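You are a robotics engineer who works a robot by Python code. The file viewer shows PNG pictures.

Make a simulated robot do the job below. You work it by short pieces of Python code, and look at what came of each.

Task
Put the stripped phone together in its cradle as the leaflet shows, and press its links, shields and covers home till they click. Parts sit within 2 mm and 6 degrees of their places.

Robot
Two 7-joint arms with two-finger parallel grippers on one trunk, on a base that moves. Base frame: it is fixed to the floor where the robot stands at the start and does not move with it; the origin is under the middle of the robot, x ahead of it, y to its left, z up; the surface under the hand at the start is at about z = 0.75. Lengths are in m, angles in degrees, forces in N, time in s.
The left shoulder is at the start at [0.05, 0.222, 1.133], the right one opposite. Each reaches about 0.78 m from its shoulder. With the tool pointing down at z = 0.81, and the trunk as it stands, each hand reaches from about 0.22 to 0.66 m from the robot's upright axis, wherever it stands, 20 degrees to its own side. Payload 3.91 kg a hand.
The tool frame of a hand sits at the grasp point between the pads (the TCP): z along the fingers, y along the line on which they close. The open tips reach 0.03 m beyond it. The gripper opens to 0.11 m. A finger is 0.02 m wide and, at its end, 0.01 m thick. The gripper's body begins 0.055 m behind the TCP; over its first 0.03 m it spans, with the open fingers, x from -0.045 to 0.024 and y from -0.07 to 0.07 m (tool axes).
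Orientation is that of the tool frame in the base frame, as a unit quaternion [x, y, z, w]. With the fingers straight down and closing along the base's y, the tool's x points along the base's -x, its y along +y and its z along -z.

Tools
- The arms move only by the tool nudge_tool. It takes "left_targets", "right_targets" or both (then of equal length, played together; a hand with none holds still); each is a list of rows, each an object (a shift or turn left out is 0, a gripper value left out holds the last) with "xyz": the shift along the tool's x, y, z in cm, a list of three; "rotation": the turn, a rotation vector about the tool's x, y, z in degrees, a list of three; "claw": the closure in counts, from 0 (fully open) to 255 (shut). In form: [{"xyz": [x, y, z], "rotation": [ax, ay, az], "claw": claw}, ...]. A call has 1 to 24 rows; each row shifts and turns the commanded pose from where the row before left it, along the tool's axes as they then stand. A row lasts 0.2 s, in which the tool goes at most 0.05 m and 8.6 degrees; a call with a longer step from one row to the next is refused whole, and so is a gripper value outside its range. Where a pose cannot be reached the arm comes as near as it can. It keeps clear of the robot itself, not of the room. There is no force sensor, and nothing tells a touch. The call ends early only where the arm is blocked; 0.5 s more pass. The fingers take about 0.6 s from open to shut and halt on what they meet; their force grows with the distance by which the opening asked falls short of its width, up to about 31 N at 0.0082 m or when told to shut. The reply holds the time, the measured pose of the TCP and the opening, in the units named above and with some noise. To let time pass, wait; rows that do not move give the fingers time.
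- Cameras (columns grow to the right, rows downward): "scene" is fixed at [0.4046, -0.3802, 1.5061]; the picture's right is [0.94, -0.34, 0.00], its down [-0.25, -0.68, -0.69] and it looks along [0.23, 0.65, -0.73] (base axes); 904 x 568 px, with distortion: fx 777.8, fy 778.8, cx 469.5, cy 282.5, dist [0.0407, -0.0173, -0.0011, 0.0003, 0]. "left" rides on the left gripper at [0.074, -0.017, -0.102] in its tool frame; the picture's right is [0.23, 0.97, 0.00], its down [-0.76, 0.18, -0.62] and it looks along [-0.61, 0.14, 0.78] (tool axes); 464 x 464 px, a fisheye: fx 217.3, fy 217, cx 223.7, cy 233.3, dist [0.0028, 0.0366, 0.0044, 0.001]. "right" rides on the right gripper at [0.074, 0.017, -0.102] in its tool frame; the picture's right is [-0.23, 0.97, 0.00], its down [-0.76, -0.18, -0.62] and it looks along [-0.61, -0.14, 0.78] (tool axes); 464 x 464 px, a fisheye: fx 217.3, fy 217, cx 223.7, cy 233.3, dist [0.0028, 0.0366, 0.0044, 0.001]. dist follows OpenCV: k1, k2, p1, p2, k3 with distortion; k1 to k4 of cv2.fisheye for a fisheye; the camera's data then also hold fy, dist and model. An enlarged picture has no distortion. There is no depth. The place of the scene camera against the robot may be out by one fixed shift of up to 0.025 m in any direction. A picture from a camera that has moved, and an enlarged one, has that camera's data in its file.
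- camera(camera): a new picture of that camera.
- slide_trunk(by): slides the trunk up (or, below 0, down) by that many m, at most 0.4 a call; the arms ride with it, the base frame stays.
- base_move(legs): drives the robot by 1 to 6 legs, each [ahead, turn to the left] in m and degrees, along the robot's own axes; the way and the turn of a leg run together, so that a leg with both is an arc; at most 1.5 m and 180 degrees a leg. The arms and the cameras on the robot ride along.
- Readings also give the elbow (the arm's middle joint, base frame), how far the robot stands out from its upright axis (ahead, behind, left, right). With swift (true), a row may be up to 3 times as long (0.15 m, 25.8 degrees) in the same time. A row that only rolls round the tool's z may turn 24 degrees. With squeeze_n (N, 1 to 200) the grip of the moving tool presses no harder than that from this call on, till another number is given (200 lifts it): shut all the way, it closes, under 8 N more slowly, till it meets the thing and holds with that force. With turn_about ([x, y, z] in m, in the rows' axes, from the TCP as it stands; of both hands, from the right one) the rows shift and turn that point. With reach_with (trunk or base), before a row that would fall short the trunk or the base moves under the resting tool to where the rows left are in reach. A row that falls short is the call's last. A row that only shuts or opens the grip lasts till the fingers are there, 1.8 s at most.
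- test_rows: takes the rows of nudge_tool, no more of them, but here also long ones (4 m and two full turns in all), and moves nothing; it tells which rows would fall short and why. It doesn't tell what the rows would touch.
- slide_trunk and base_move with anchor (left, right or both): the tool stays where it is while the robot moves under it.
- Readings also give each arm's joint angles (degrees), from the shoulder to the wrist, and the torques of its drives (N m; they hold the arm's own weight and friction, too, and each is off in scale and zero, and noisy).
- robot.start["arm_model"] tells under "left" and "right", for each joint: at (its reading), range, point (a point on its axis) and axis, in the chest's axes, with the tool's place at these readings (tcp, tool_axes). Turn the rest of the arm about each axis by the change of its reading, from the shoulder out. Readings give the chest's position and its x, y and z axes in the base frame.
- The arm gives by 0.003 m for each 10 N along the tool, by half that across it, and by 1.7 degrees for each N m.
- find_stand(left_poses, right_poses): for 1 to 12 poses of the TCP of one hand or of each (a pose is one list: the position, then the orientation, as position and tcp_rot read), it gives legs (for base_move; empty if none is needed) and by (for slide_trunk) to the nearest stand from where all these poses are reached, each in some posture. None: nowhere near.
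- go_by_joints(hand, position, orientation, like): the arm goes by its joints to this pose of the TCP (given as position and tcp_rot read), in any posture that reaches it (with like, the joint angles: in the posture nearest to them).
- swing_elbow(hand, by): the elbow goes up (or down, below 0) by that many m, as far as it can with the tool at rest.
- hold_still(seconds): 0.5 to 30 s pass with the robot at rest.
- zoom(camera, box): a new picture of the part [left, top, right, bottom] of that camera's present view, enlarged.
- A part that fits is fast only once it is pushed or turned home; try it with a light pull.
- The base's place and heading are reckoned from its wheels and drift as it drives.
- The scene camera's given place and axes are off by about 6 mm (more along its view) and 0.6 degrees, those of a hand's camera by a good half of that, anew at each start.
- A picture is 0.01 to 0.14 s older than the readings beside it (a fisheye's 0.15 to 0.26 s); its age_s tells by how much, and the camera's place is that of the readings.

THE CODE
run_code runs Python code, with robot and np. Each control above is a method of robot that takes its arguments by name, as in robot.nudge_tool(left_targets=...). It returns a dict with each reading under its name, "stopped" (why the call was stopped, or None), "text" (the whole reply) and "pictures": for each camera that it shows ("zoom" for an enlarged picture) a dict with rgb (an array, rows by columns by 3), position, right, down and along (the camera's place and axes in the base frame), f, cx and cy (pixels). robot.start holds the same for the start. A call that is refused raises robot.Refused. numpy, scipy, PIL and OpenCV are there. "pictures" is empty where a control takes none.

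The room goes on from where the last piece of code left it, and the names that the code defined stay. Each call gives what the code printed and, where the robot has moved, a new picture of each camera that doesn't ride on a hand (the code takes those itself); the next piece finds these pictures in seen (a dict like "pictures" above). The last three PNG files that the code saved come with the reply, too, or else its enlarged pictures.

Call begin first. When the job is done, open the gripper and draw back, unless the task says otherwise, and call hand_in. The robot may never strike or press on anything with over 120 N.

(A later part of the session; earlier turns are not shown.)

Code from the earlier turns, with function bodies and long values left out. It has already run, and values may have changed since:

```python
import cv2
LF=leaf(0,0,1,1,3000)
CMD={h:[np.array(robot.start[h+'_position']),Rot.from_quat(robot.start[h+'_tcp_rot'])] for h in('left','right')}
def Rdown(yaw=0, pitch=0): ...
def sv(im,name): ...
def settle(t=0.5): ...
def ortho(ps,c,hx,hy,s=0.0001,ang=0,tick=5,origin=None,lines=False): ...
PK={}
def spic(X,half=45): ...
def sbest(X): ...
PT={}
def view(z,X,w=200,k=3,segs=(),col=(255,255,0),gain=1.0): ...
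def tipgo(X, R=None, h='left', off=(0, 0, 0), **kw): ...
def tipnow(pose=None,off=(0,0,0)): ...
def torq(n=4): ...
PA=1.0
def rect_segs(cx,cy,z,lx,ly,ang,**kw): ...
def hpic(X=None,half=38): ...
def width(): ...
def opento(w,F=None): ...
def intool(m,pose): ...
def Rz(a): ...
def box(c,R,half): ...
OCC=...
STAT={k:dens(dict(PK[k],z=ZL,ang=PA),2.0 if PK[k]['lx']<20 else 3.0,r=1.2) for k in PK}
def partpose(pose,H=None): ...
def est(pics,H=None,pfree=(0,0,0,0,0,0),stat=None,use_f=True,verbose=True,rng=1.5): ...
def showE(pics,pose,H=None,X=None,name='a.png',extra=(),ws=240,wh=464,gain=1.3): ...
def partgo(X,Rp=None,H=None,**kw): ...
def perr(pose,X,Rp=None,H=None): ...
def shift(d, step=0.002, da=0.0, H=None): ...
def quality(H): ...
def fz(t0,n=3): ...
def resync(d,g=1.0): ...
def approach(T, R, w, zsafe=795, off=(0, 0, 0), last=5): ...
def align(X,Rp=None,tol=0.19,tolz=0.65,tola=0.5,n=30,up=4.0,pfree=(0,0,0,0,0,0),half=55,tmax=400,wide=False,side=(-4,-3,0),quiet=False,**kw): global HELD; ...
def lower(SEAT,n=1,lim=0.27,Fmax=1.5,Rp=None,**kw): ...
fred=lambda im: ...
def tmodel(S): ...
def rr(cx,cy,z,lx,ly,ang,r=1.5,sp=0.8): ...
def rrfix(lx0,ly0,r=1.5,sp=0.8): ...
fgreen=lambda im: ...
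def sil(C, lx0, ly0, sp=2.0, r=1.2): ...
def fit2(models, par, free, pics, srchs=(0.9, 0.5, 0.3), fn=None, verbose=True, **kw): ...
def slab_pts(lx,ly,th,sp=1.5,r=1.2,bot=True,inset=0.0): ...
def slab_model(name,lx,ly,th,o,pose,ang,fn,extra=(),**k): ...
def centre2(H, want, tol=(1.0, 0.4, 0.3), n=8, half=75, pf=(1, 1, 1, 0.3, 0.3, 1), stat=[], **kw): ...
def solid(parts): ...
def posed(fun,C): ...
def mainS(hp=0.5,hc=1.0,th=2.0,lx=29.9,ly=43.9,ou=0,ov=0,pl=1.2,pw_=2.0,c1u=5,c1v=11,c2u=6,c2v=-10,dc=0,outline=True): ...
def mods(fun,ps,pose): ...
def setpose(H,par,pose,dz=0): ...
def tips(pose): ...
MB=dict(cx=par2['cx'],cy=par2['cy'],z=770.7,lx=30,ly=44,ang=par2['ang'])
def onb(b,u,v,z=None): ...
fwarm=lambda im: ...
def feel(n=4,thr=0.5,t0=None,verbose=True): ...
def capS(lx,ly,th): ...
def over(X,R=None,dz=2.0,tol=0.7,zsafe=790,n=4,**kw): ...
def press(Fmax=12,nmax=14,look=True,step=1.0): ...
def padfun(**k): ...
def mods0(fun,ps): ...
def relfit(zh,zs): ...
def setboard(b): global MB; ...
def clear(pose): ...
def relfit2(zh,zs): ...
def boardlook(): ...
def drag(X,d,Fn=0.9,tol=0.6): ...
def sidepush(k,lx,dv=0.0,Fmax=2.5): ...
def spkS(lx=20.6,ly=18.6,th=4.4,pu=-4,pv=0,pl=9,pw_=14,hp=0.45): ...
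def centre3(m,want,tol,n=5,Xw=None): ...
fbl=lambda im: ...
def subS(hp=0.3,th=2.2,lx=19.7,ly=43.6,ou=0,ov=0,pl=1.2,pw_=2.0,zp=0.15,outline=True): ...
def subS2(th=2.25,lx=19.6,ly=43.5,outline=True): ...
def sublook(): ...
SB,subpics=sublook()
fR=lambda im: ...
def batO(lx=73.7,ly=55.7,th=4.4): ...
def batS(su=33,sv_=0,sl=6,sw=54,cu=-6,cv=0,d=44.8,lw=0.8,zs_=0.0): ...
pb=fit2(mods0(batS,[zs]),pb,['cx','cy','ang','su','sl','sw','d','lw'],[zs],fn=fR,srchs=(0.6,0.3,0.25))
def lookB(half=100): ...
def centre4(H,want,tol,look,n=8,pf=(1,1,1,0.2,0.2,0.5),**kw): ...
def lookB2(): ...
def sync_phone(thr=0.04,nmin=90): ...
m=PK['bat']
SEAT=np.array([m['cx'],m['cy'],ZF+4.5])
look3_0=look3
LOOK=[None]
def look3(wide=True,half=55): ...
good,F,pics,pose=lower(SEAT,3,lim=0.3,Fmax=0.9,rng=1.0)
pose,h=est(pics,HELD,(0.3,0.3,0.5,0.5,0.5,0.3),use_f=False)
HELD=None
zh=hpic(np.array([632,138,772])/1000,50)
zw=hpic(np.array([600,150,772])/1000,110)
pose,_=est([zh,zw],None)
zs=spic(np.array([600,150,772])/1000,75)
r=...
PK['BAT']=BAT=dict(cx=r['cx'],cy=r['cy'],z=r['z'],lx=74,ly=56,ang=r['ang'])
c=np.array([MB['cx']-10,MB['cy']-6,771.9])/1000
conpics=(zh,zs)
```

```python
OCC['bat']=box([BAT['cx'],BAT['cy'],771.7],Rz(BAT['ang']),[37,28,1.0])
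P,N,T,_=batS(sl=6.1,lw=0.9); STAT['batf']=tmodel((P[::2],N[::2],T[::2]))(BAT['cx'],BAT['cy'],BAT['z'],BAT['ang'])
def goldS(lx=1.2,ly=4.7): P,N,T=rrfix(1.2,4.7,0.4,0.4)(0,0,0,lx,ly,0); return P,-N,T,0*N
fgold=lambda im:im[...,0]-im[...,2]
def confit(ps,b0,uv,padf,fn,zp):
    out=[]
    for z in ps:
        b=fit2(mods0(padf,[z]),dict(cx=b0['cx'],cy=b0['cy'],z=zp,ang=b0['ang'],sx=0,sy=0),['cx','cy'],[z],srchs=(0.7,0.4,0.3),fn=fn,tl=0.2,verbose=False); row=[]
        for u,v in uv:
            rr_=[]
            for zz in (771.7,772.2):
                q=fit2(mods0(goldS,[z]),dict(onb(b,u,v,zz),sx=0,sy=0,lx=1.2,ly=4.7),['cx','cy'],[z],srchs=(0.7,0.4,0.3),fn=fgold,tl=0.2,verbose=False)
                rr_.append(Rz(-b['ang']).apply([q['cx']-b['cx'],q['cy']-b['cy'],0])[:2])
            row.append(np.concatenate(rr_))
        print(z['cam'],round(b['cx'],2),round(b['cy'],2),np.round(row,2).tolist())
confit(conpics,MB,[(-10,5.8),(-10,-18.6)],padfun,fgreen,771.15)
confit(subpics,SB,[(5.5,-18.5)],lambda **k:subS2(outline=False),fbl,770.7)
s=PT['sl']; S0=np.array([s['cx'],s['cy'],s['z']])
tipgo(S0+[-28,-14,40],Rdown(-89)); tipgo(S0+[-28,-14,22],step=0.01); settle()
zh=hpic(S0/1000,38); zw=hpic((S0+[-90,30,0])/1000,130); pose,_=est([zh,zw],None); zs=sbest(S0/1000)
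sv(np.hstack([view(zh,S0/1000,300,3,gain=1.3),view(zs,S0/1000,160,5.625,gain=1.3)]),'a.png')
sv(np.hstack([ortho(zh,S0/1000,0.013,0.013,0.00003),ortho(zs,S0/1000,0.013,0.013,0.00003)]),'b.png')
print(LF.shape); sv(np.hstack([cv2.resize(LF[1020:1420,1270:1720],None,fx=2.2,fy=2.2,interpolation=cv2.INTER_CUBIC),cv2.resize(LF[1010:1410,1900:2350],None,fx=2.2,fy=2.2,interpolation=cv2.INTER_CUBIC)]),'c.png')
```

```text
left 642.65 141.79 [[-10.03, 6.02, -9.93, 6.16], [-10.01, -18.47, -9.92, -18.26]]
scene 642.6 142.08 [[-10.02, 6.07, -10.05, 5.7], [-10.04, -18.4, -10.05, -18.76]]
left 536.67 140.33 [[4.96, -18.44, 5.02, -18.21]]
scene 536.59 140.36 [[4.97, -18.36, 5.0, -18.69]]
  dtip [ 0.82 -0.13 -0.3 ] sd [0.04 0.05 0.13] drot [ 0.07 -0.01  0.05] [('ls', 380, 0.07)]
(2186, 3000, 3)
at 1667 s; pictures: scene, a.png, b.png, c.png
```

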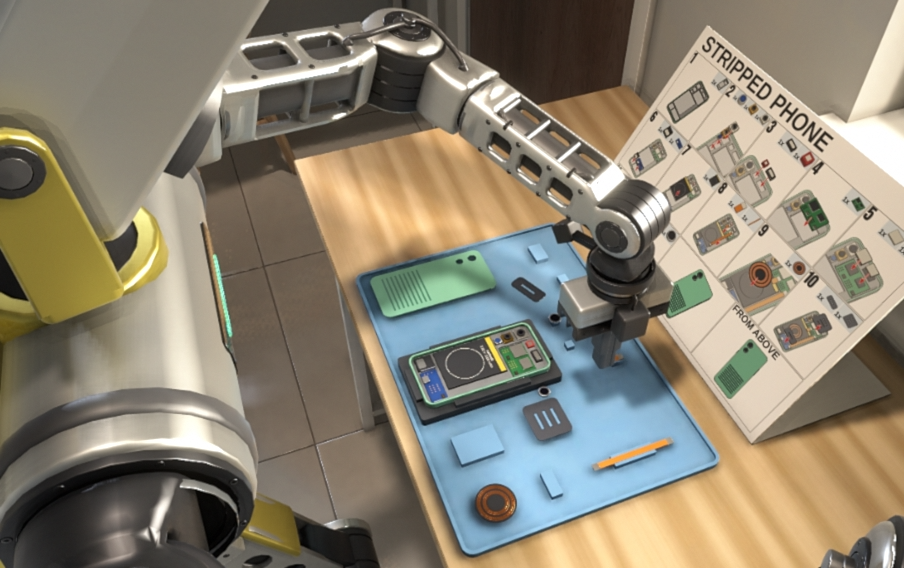

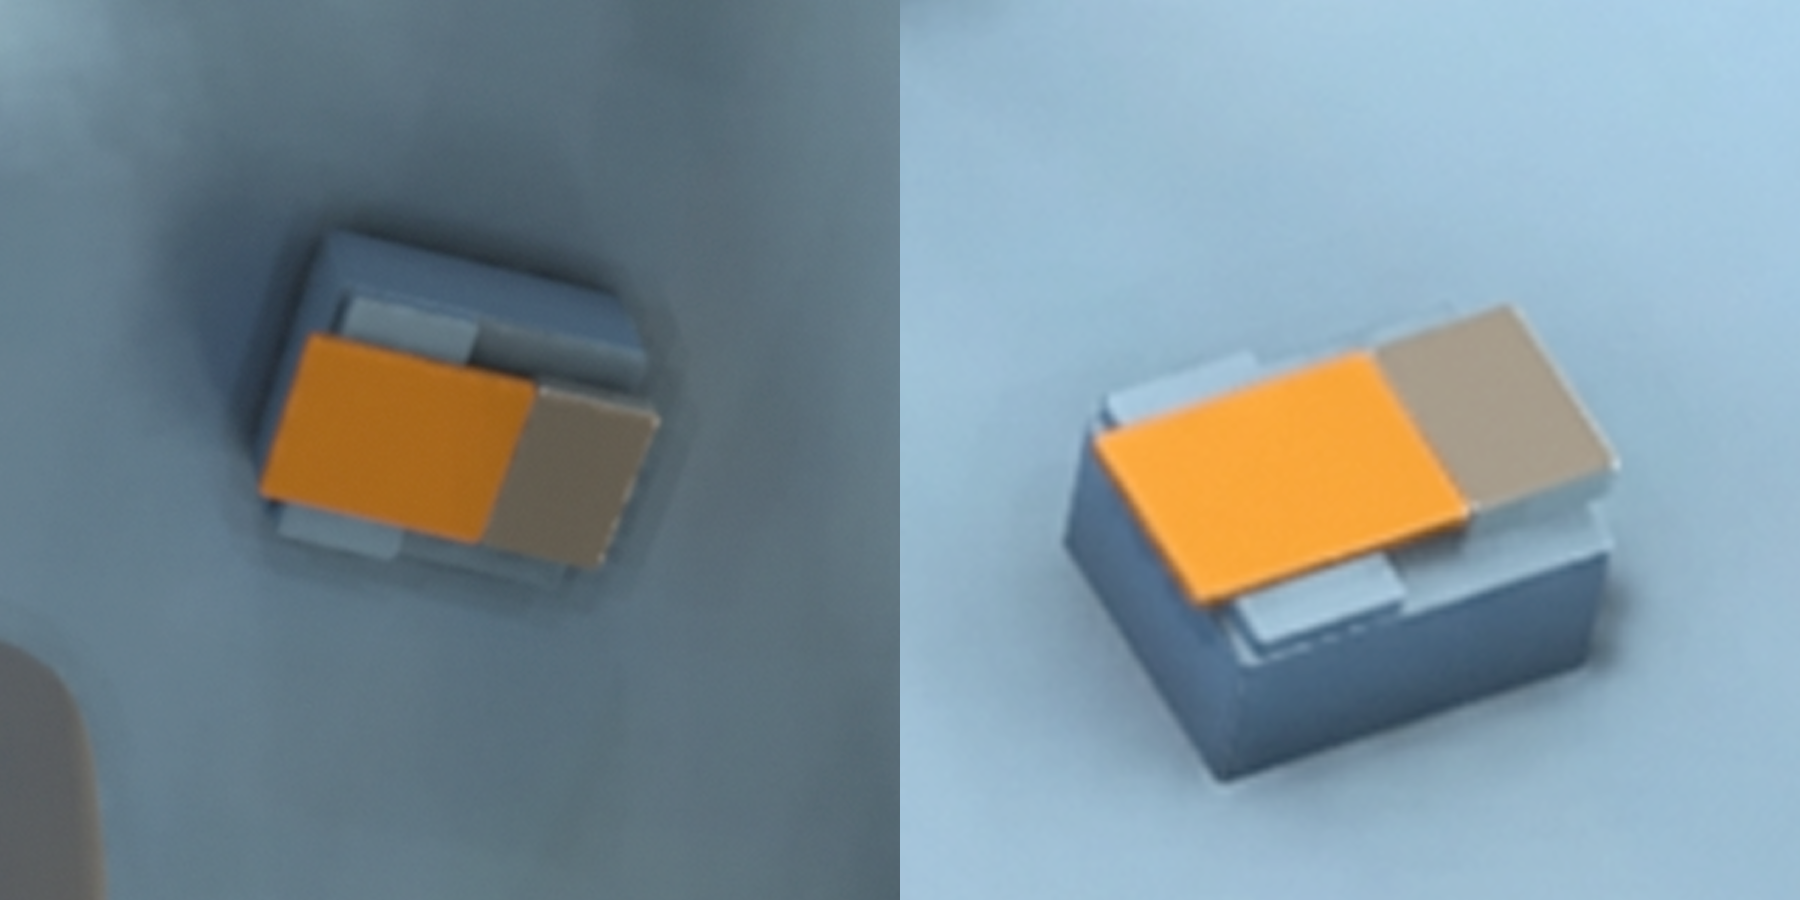

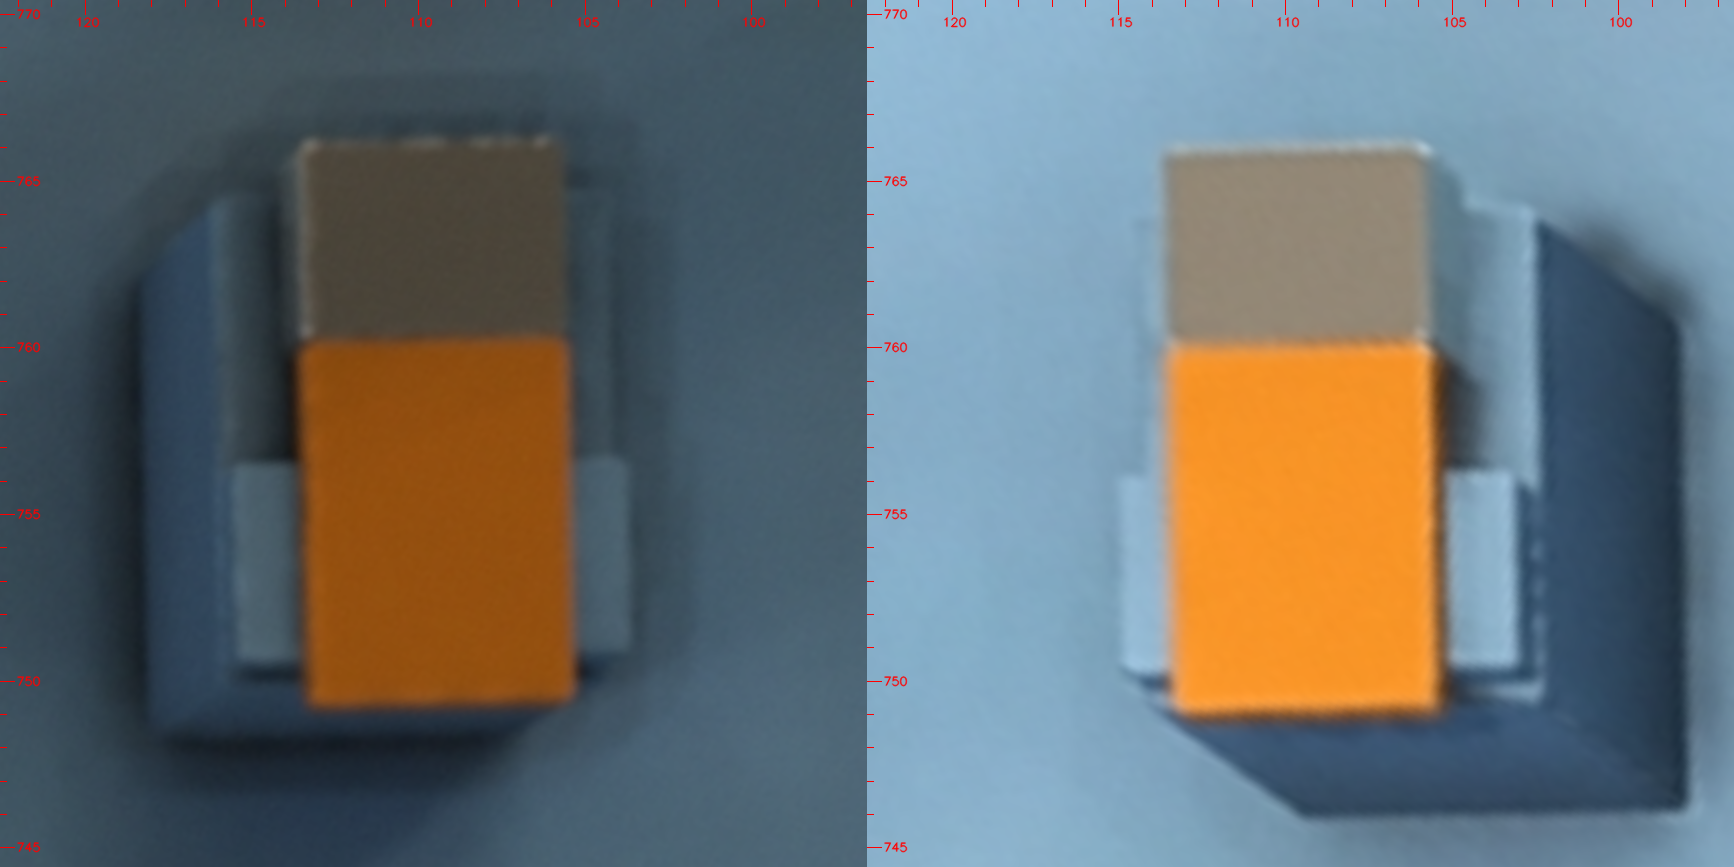

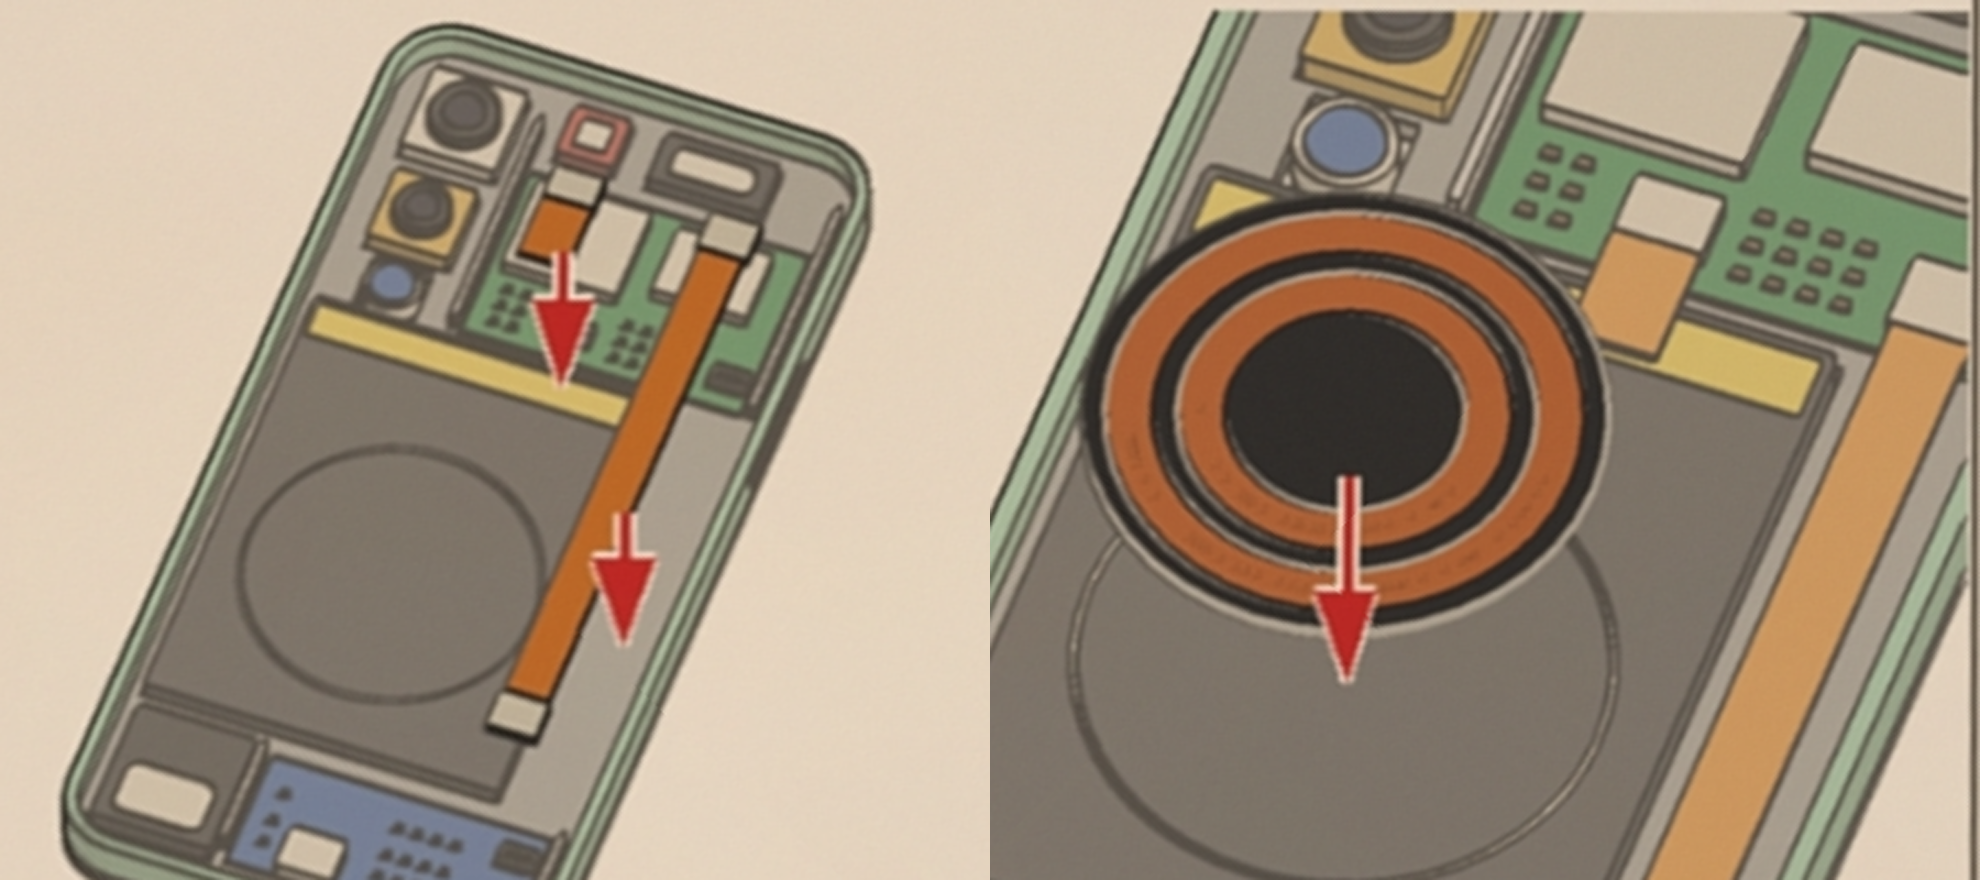

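```python
def slS(ol=11,ow=8,th=0.5): return solid([(-3,0,-th,0,ol,ow,-1,(12,9),0.8)])
r=fit2(mods0(slS,[zh,zs]),dict(cx=757.6,cy=109.5,z=762.5,ang=1,sx=0,sy=0,ol=11,ow=7.9,th=0.4),['cx','cy','z','ang','ol','ow'],[zh,zs],fn=fred,tl=0.3)
g=PT['sl']=dict(cx=r['cx'],cy=r['cy'],z=r['z'],lx=17,ly=8,ang=r['ang']); G0=np.array([g['cx'],g['cy'],g['z']])
R=Rdown(-90+g['ang'])
approach(G0+[0,0,1.0],R,21,zsafe=785,off=(-3.5,0,0))
P,N,T,Fv=slS(r['ol'],r['ow'],0.4)
H=dict(name='sl',t=intool(g,CMD['left']),R=CMD['left'][1].inv()*Rz(g['ang']),pts=(P,N,T),face=Fv,fn=fred,segs=rect_segs(0,0,0,17,8,0)+rect_segs(5.5,0,0,6,8,0),boxes=[([0,0,-0.5],[8.5,4,0.5])],h=1.6)
def lookW(Xw=np.array([0.64,0.15,0.77]),half=50):
    X=tipnow()/1000; return [hpic(X+CMD['left'][1].apply([0.004,0,0]),half),spic(X,75),hpic((X+Xw)/2,130)]
pics,pose,H=centre4(H,(-3.5,0,-1.0),(1.2,0.45,0.3),lookW,pf=(1,1,1,0.2,0.2,0.5))
showE(pics[:2],pose,H,ws=260)
```

```text
{'cx': 757.62, 'cy': 109.5, 'z': 762.6, 'ang': 1.16, 'ol': 11.08, 'ow': 7.92} n [42, 42] med 0.034
0 in tool [-3.69  0.31  0.62] part [757.52 109.56 762.36] rel [-0.11  0.01  1.1 ] tool [ -0.05  -0.05 -88.93] {'lp': 42, 'sp': 28, 'ls': 301}
1 in tool [-3.65 -0.49 -0.67] part [757.57 109.51 762.44] rel [-0.14  0.01  1.07] tool [ -0.05  -0.04 -88.96] {'lp': 38, 'sp': 27, 'ls': 291}
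2 in tool [-3.85  0.09 -1.19] part [757.57 109.5  762.46] rel [-0.21  0.01  1.1 ] tool [ -0.08  -0.07 -88.94] {'lp': 42, 'sp': 28, 'ls': 304}
at 1676 s; pictures: scene, a.png
```

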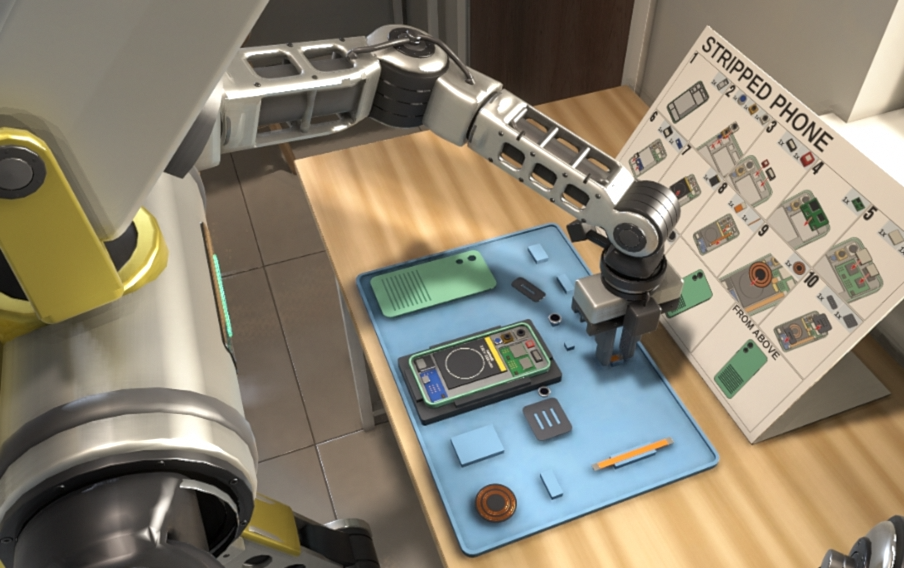

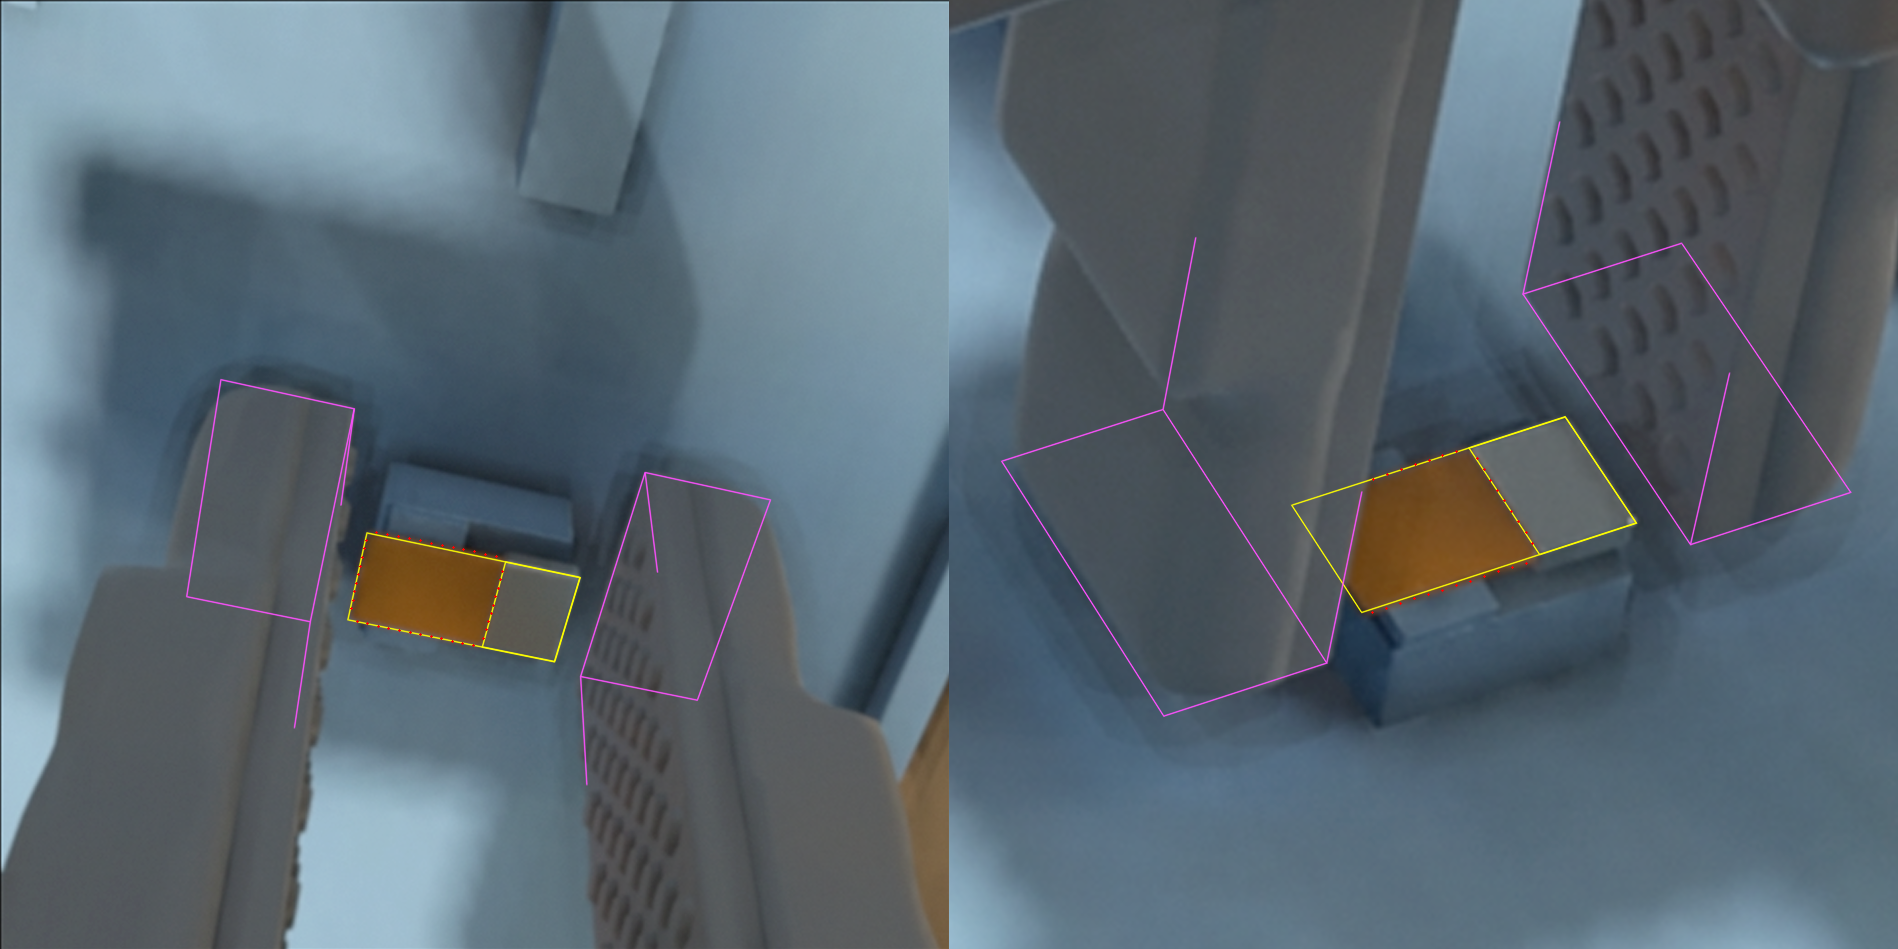

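```python
print(opento(17-3.2,2),opento(17-7,3))
H=dict(H,t=np.array([H['t'][0],0,H['t'][2]]))
if width()>15.5: shift([0,0,4],0.001)
settle(); print(width())
pics=lookW(); pose,h=est(pics,H,(0.5,0.4,0.8,3,3,1),use_f=False); print(partpose(pose,h)[0],np.degrees(partpose(pose,h)[1].as_rotvec()),quality(h))
showE(pics[:2],pose,h,ws=260)
```

```text
16.299999999999997 16.299999999999997
16.299999999999997
  dtip [-0.33 -0.9   0.54] sd [0.05 0.06 0.11] drot [-0.04 -0.07 -0.16] [('lp', 28, 0.08), ('sp', 20, 0.06), ('ls', 301, 0.09), ('lp', 17, 0.15)]
  part in tool [-3.9  -0.28 -3.38] dR [-6.72 -1.62  0.24] sd [0.09 0.06 0.17 1.76 1.22 0.65]
[756.9  108.41 769.25] [-1.7  -6.81  0.84] {'lp': 28, 'sp': 20, 'ls': 301}
at 1683 s; pictures: scene, a.png
```

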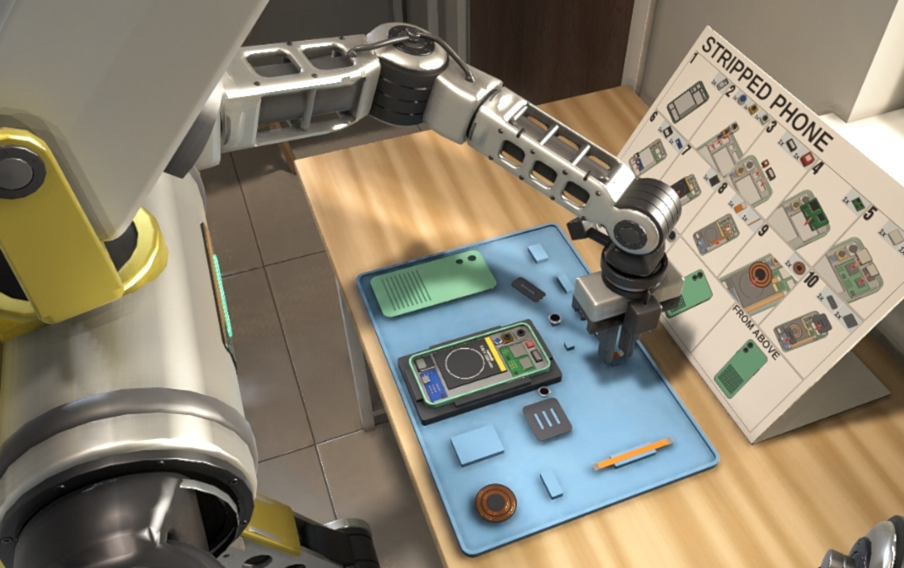

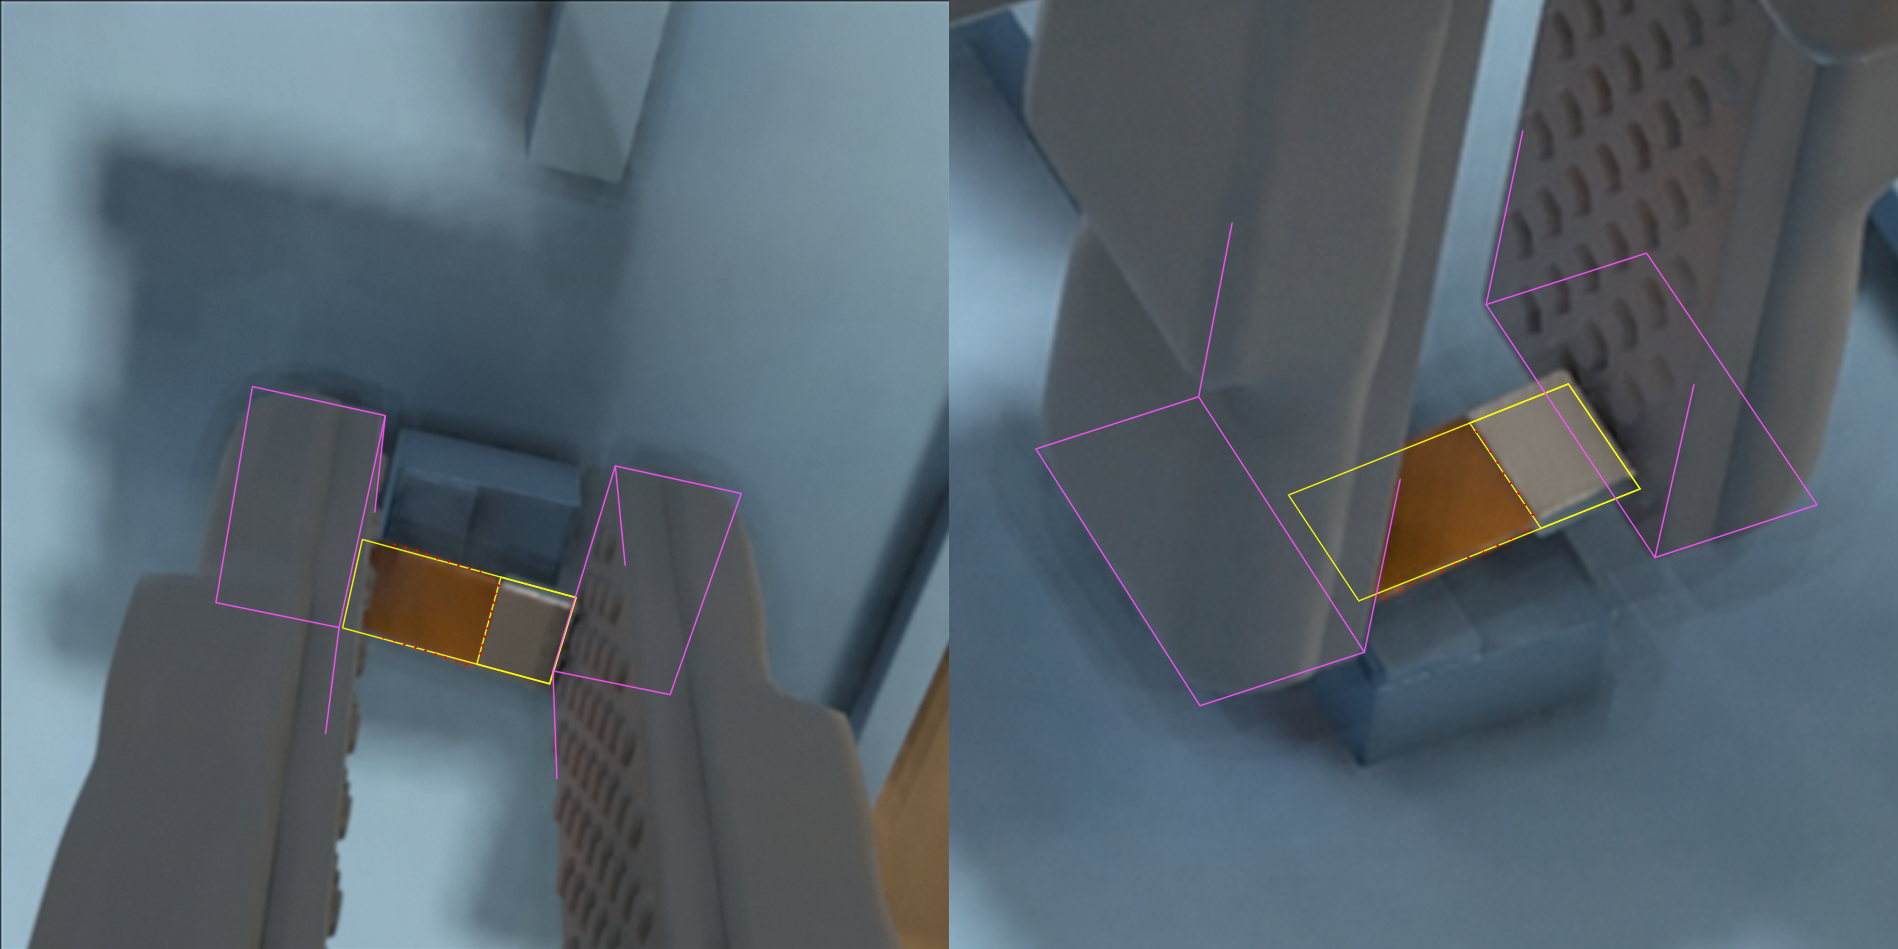

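```python
dt=tipnow(pose)-tipnow(); resync(dt,0.7)
tipgo([757.5,113.4,tipnow()[2]+1.5],step=0.002); tipgo([757.5,113.4,763.4],step=0.002); settle()
pics=lookW(); pose,h=est(pics,h,(0.3,0.3,0.8,5,3,1),use_f=False); print(partpose(pose,h)[0],np.degrees(partpose(pose,h)[1].as_rotvec()),tipnow(pose),quality(h))
showE(pics[:2],pose,h,ws=260)
```

```text
dtip [-0.15  0.21  0.01] sd [0.05 0.06 0.1 ] drot [-0.08  0.01 -0.17] [('lp', 28, 0.04), ('sp', 20, 0.02), ('ls', 302, 0.08), ('lp', 11, 0.15)]
  part in tool [-3.83 -0.37 -3.7 ] dR [-4.89 -0.23 -0.  ] sd [0.06 0.05 0.12 1.16 1.07 0.52]
[757.05 109.78 767.11] [ -1.91 -11.62   0.77] [757.35 113.61 763.41] {'lp': 28, 'sp': 20, 'ls': 302}
at 1685 s; pictures: scene, a.png
```

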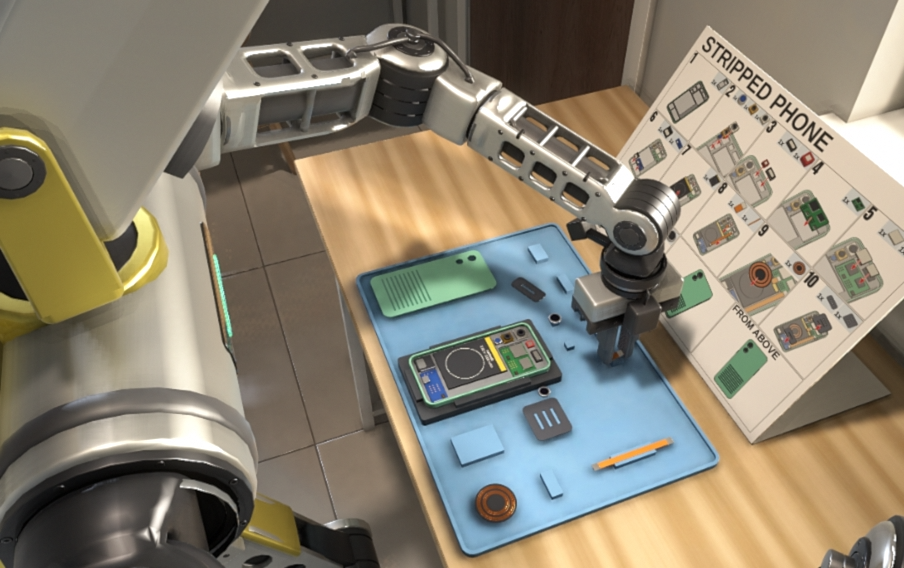

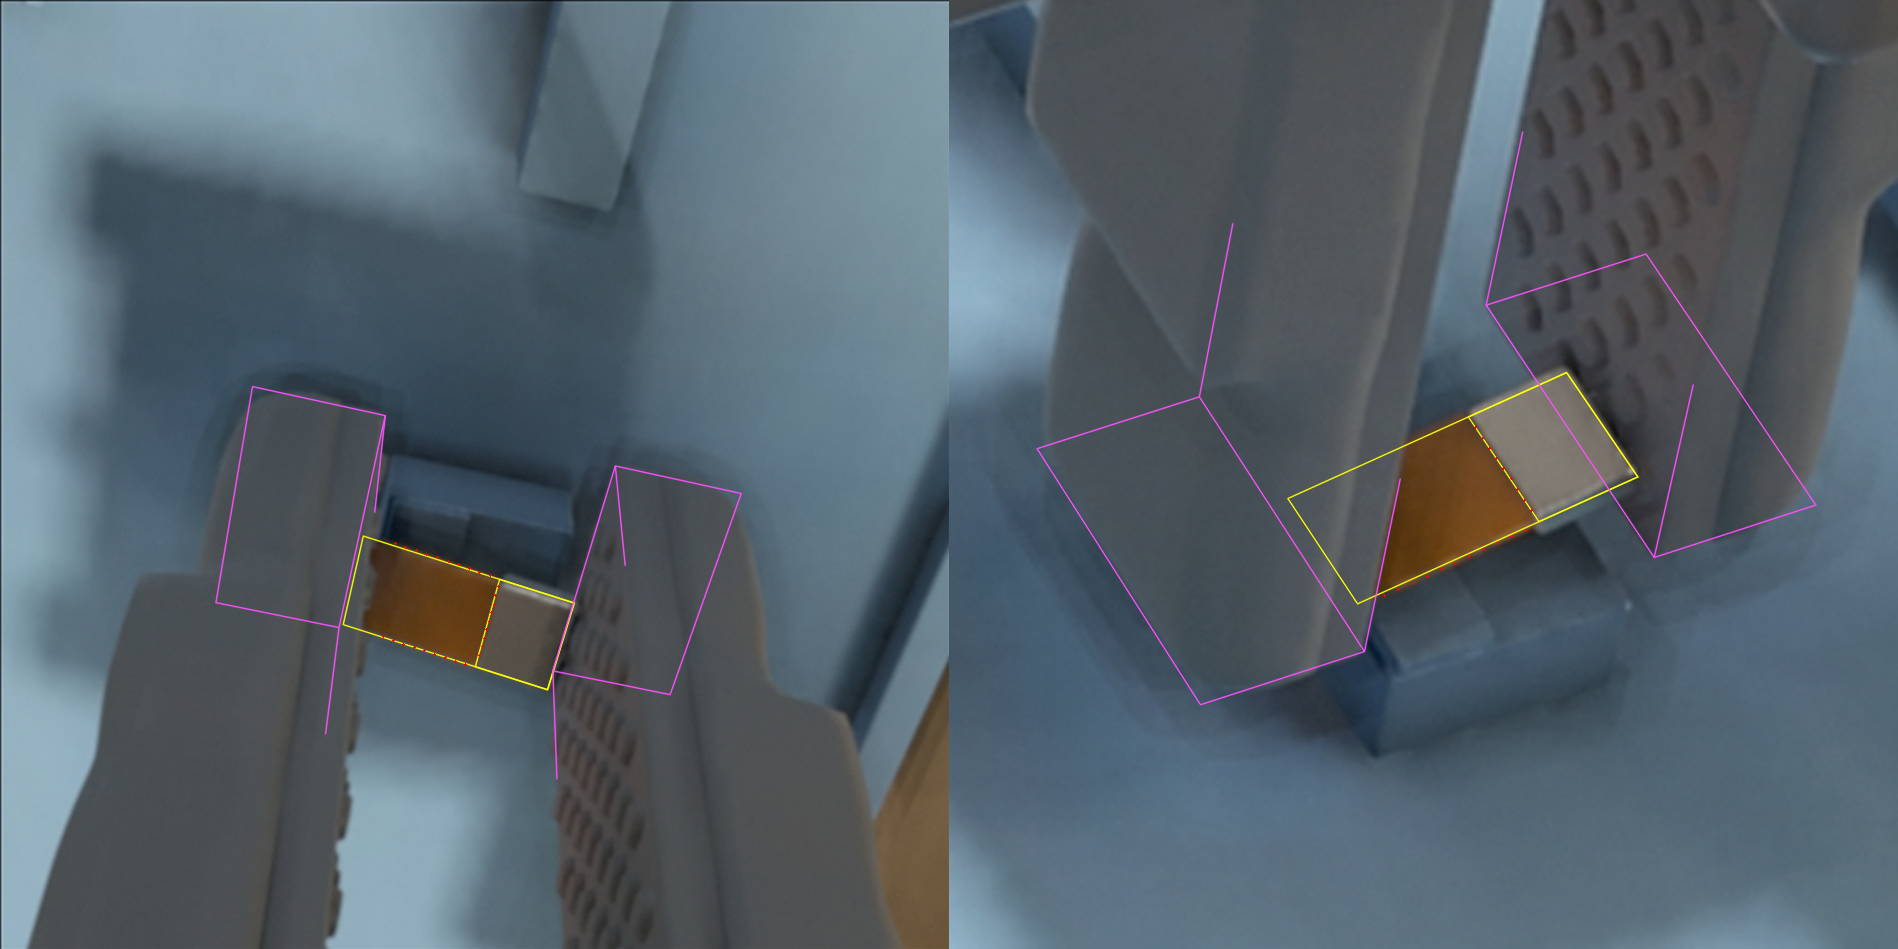

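```python
t0,_=torq(3)
for i in range(6):
    shift([0,0,-1.0]); F=fz(t0,2); print(tipnow()[2].round(1),F.round(1),width())
    if F[2]>3.0: break
z1=spic(G0/1000,75)
print(opento(20.5,3)); tipgo(np.r_[tipnow()[:2],785],step=0.003)
tipgo(G0+[-28,-14,24],step=0.01); settle()
zh=hpic(G0/1000,38); zw=hpic((G0+[-90,30,0])/1000,130); pose,_=est([zh,zw],None)
r=fit2(mods0(slS,[zh]),dict(r,z=762.55),['cx','cy','ang'],[zh],fn=fred,tl=0.3,srchs=(1.2,0.6,0.3))
sv(np.hstack([view(zh,G0/1000,300,3,rect_segs(r['cx'],r['cy'],r['z'],17,8,r['ang']),gain=1.3),view(z1,G0/1000,200,4.5,gain=1.3)]),'a.png')
```

```text
762.4 [ 0.1  0.1 -0.1] 16.299999999999997
761.4 [0.1 0.1 0. ] 16.299999999999997
760.4 [0.1 0.1 0.1] 16.299999999999997
759.4 [-0.1  0.4  2.6] 16.299999999999997
758.4 [-0.3  0.5  3.5] 16.8
21.5
  dtip [-0.07  0.08  0.46] sd [0.04 0.05 0.12] drot [-0.01 -0.15  0.03] [('ls', 383, 0.08)]
{'cx': 757.35, 'cy': 109.44, 'ang': 0.92} n [42] med 0.04
at 1701 s; pictures: scene, a.png
```

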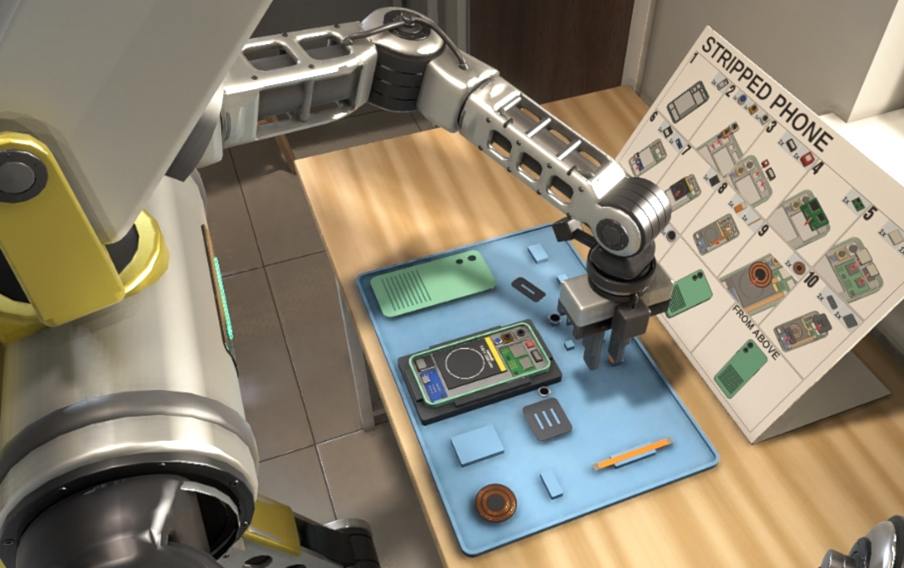

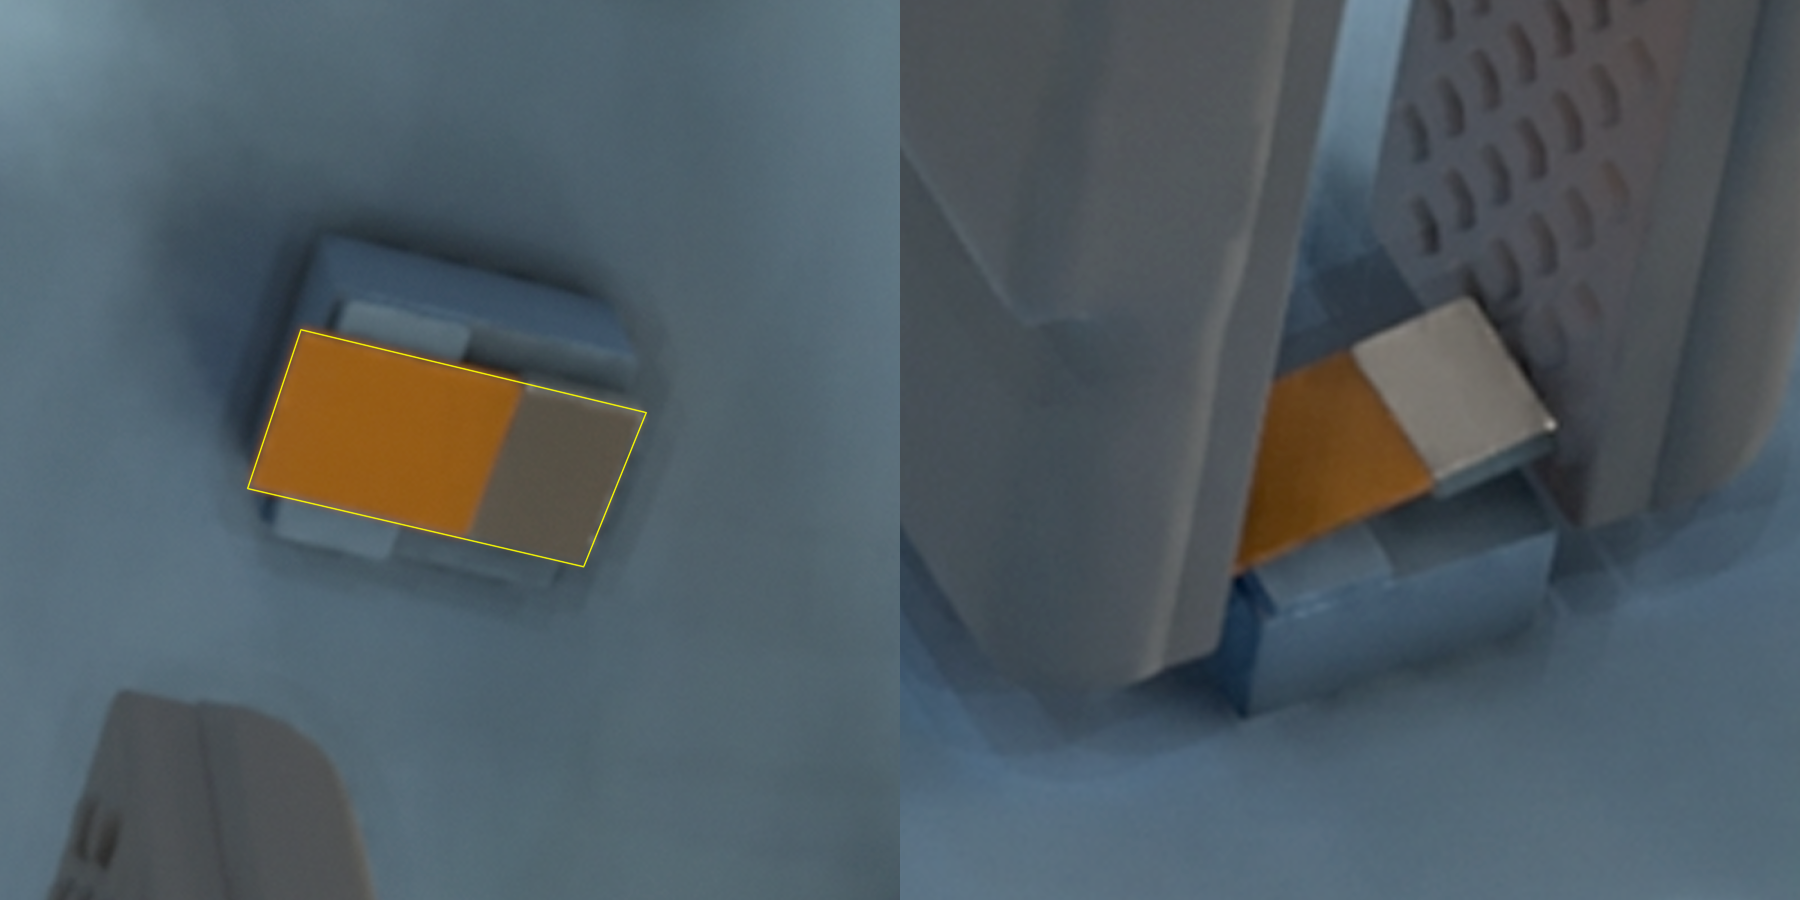

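```python
g=PT['sl']=dict(cx=r['cx'],cy=r['cy'],z=762.5,lx=17,ly=8,ang=r['ang']); G0=np.array([g['cx'],g['cy'],g['z']])
R=Rdown(g['ang'])
approach(G0+[0,0,1.5],R,12,zsafe=786,off=(10.8,0,0))
H=dict(H,t=intool(g,CMD['left']),R=CMD['left'][1].inv()*Rz(g['ang']))
pics,pose,H=centre4(H,(10.8,0,1.0),(0.7,0.4,0.3),lookW,pf=(1,1,1,0.2,0.2,0.5))
showE(pics[:2],pose,H,ws=260)
```

```text
0 in tool [10.5   0.4   1.24] part [757.26 109.78 762.57] rel [-0.01 -0.06  0.74] tool [ 0.05 -0.16  0.74] {'lp': 42, 'sp': 42, 'ls': 252}
1 in tool [10.86 -0.23  1.42] part [757.2  109.71 762.66] rel [-0.07  0.05  0.76] tool [ 0.04 -0.16  0.72] {'lp': 42, 'sp': 42, 'ls': 250}
2 in tool [10.81 -0.23  1.  ] part [757.23 109.74 762.63] rel [-0.13  0.13  0.77] tool [ 0.03 -0.16  0.73] {'lp': 42, 'sp': 42, 'ls': 247}
at 1712 s; pictures: scene, a.png
```

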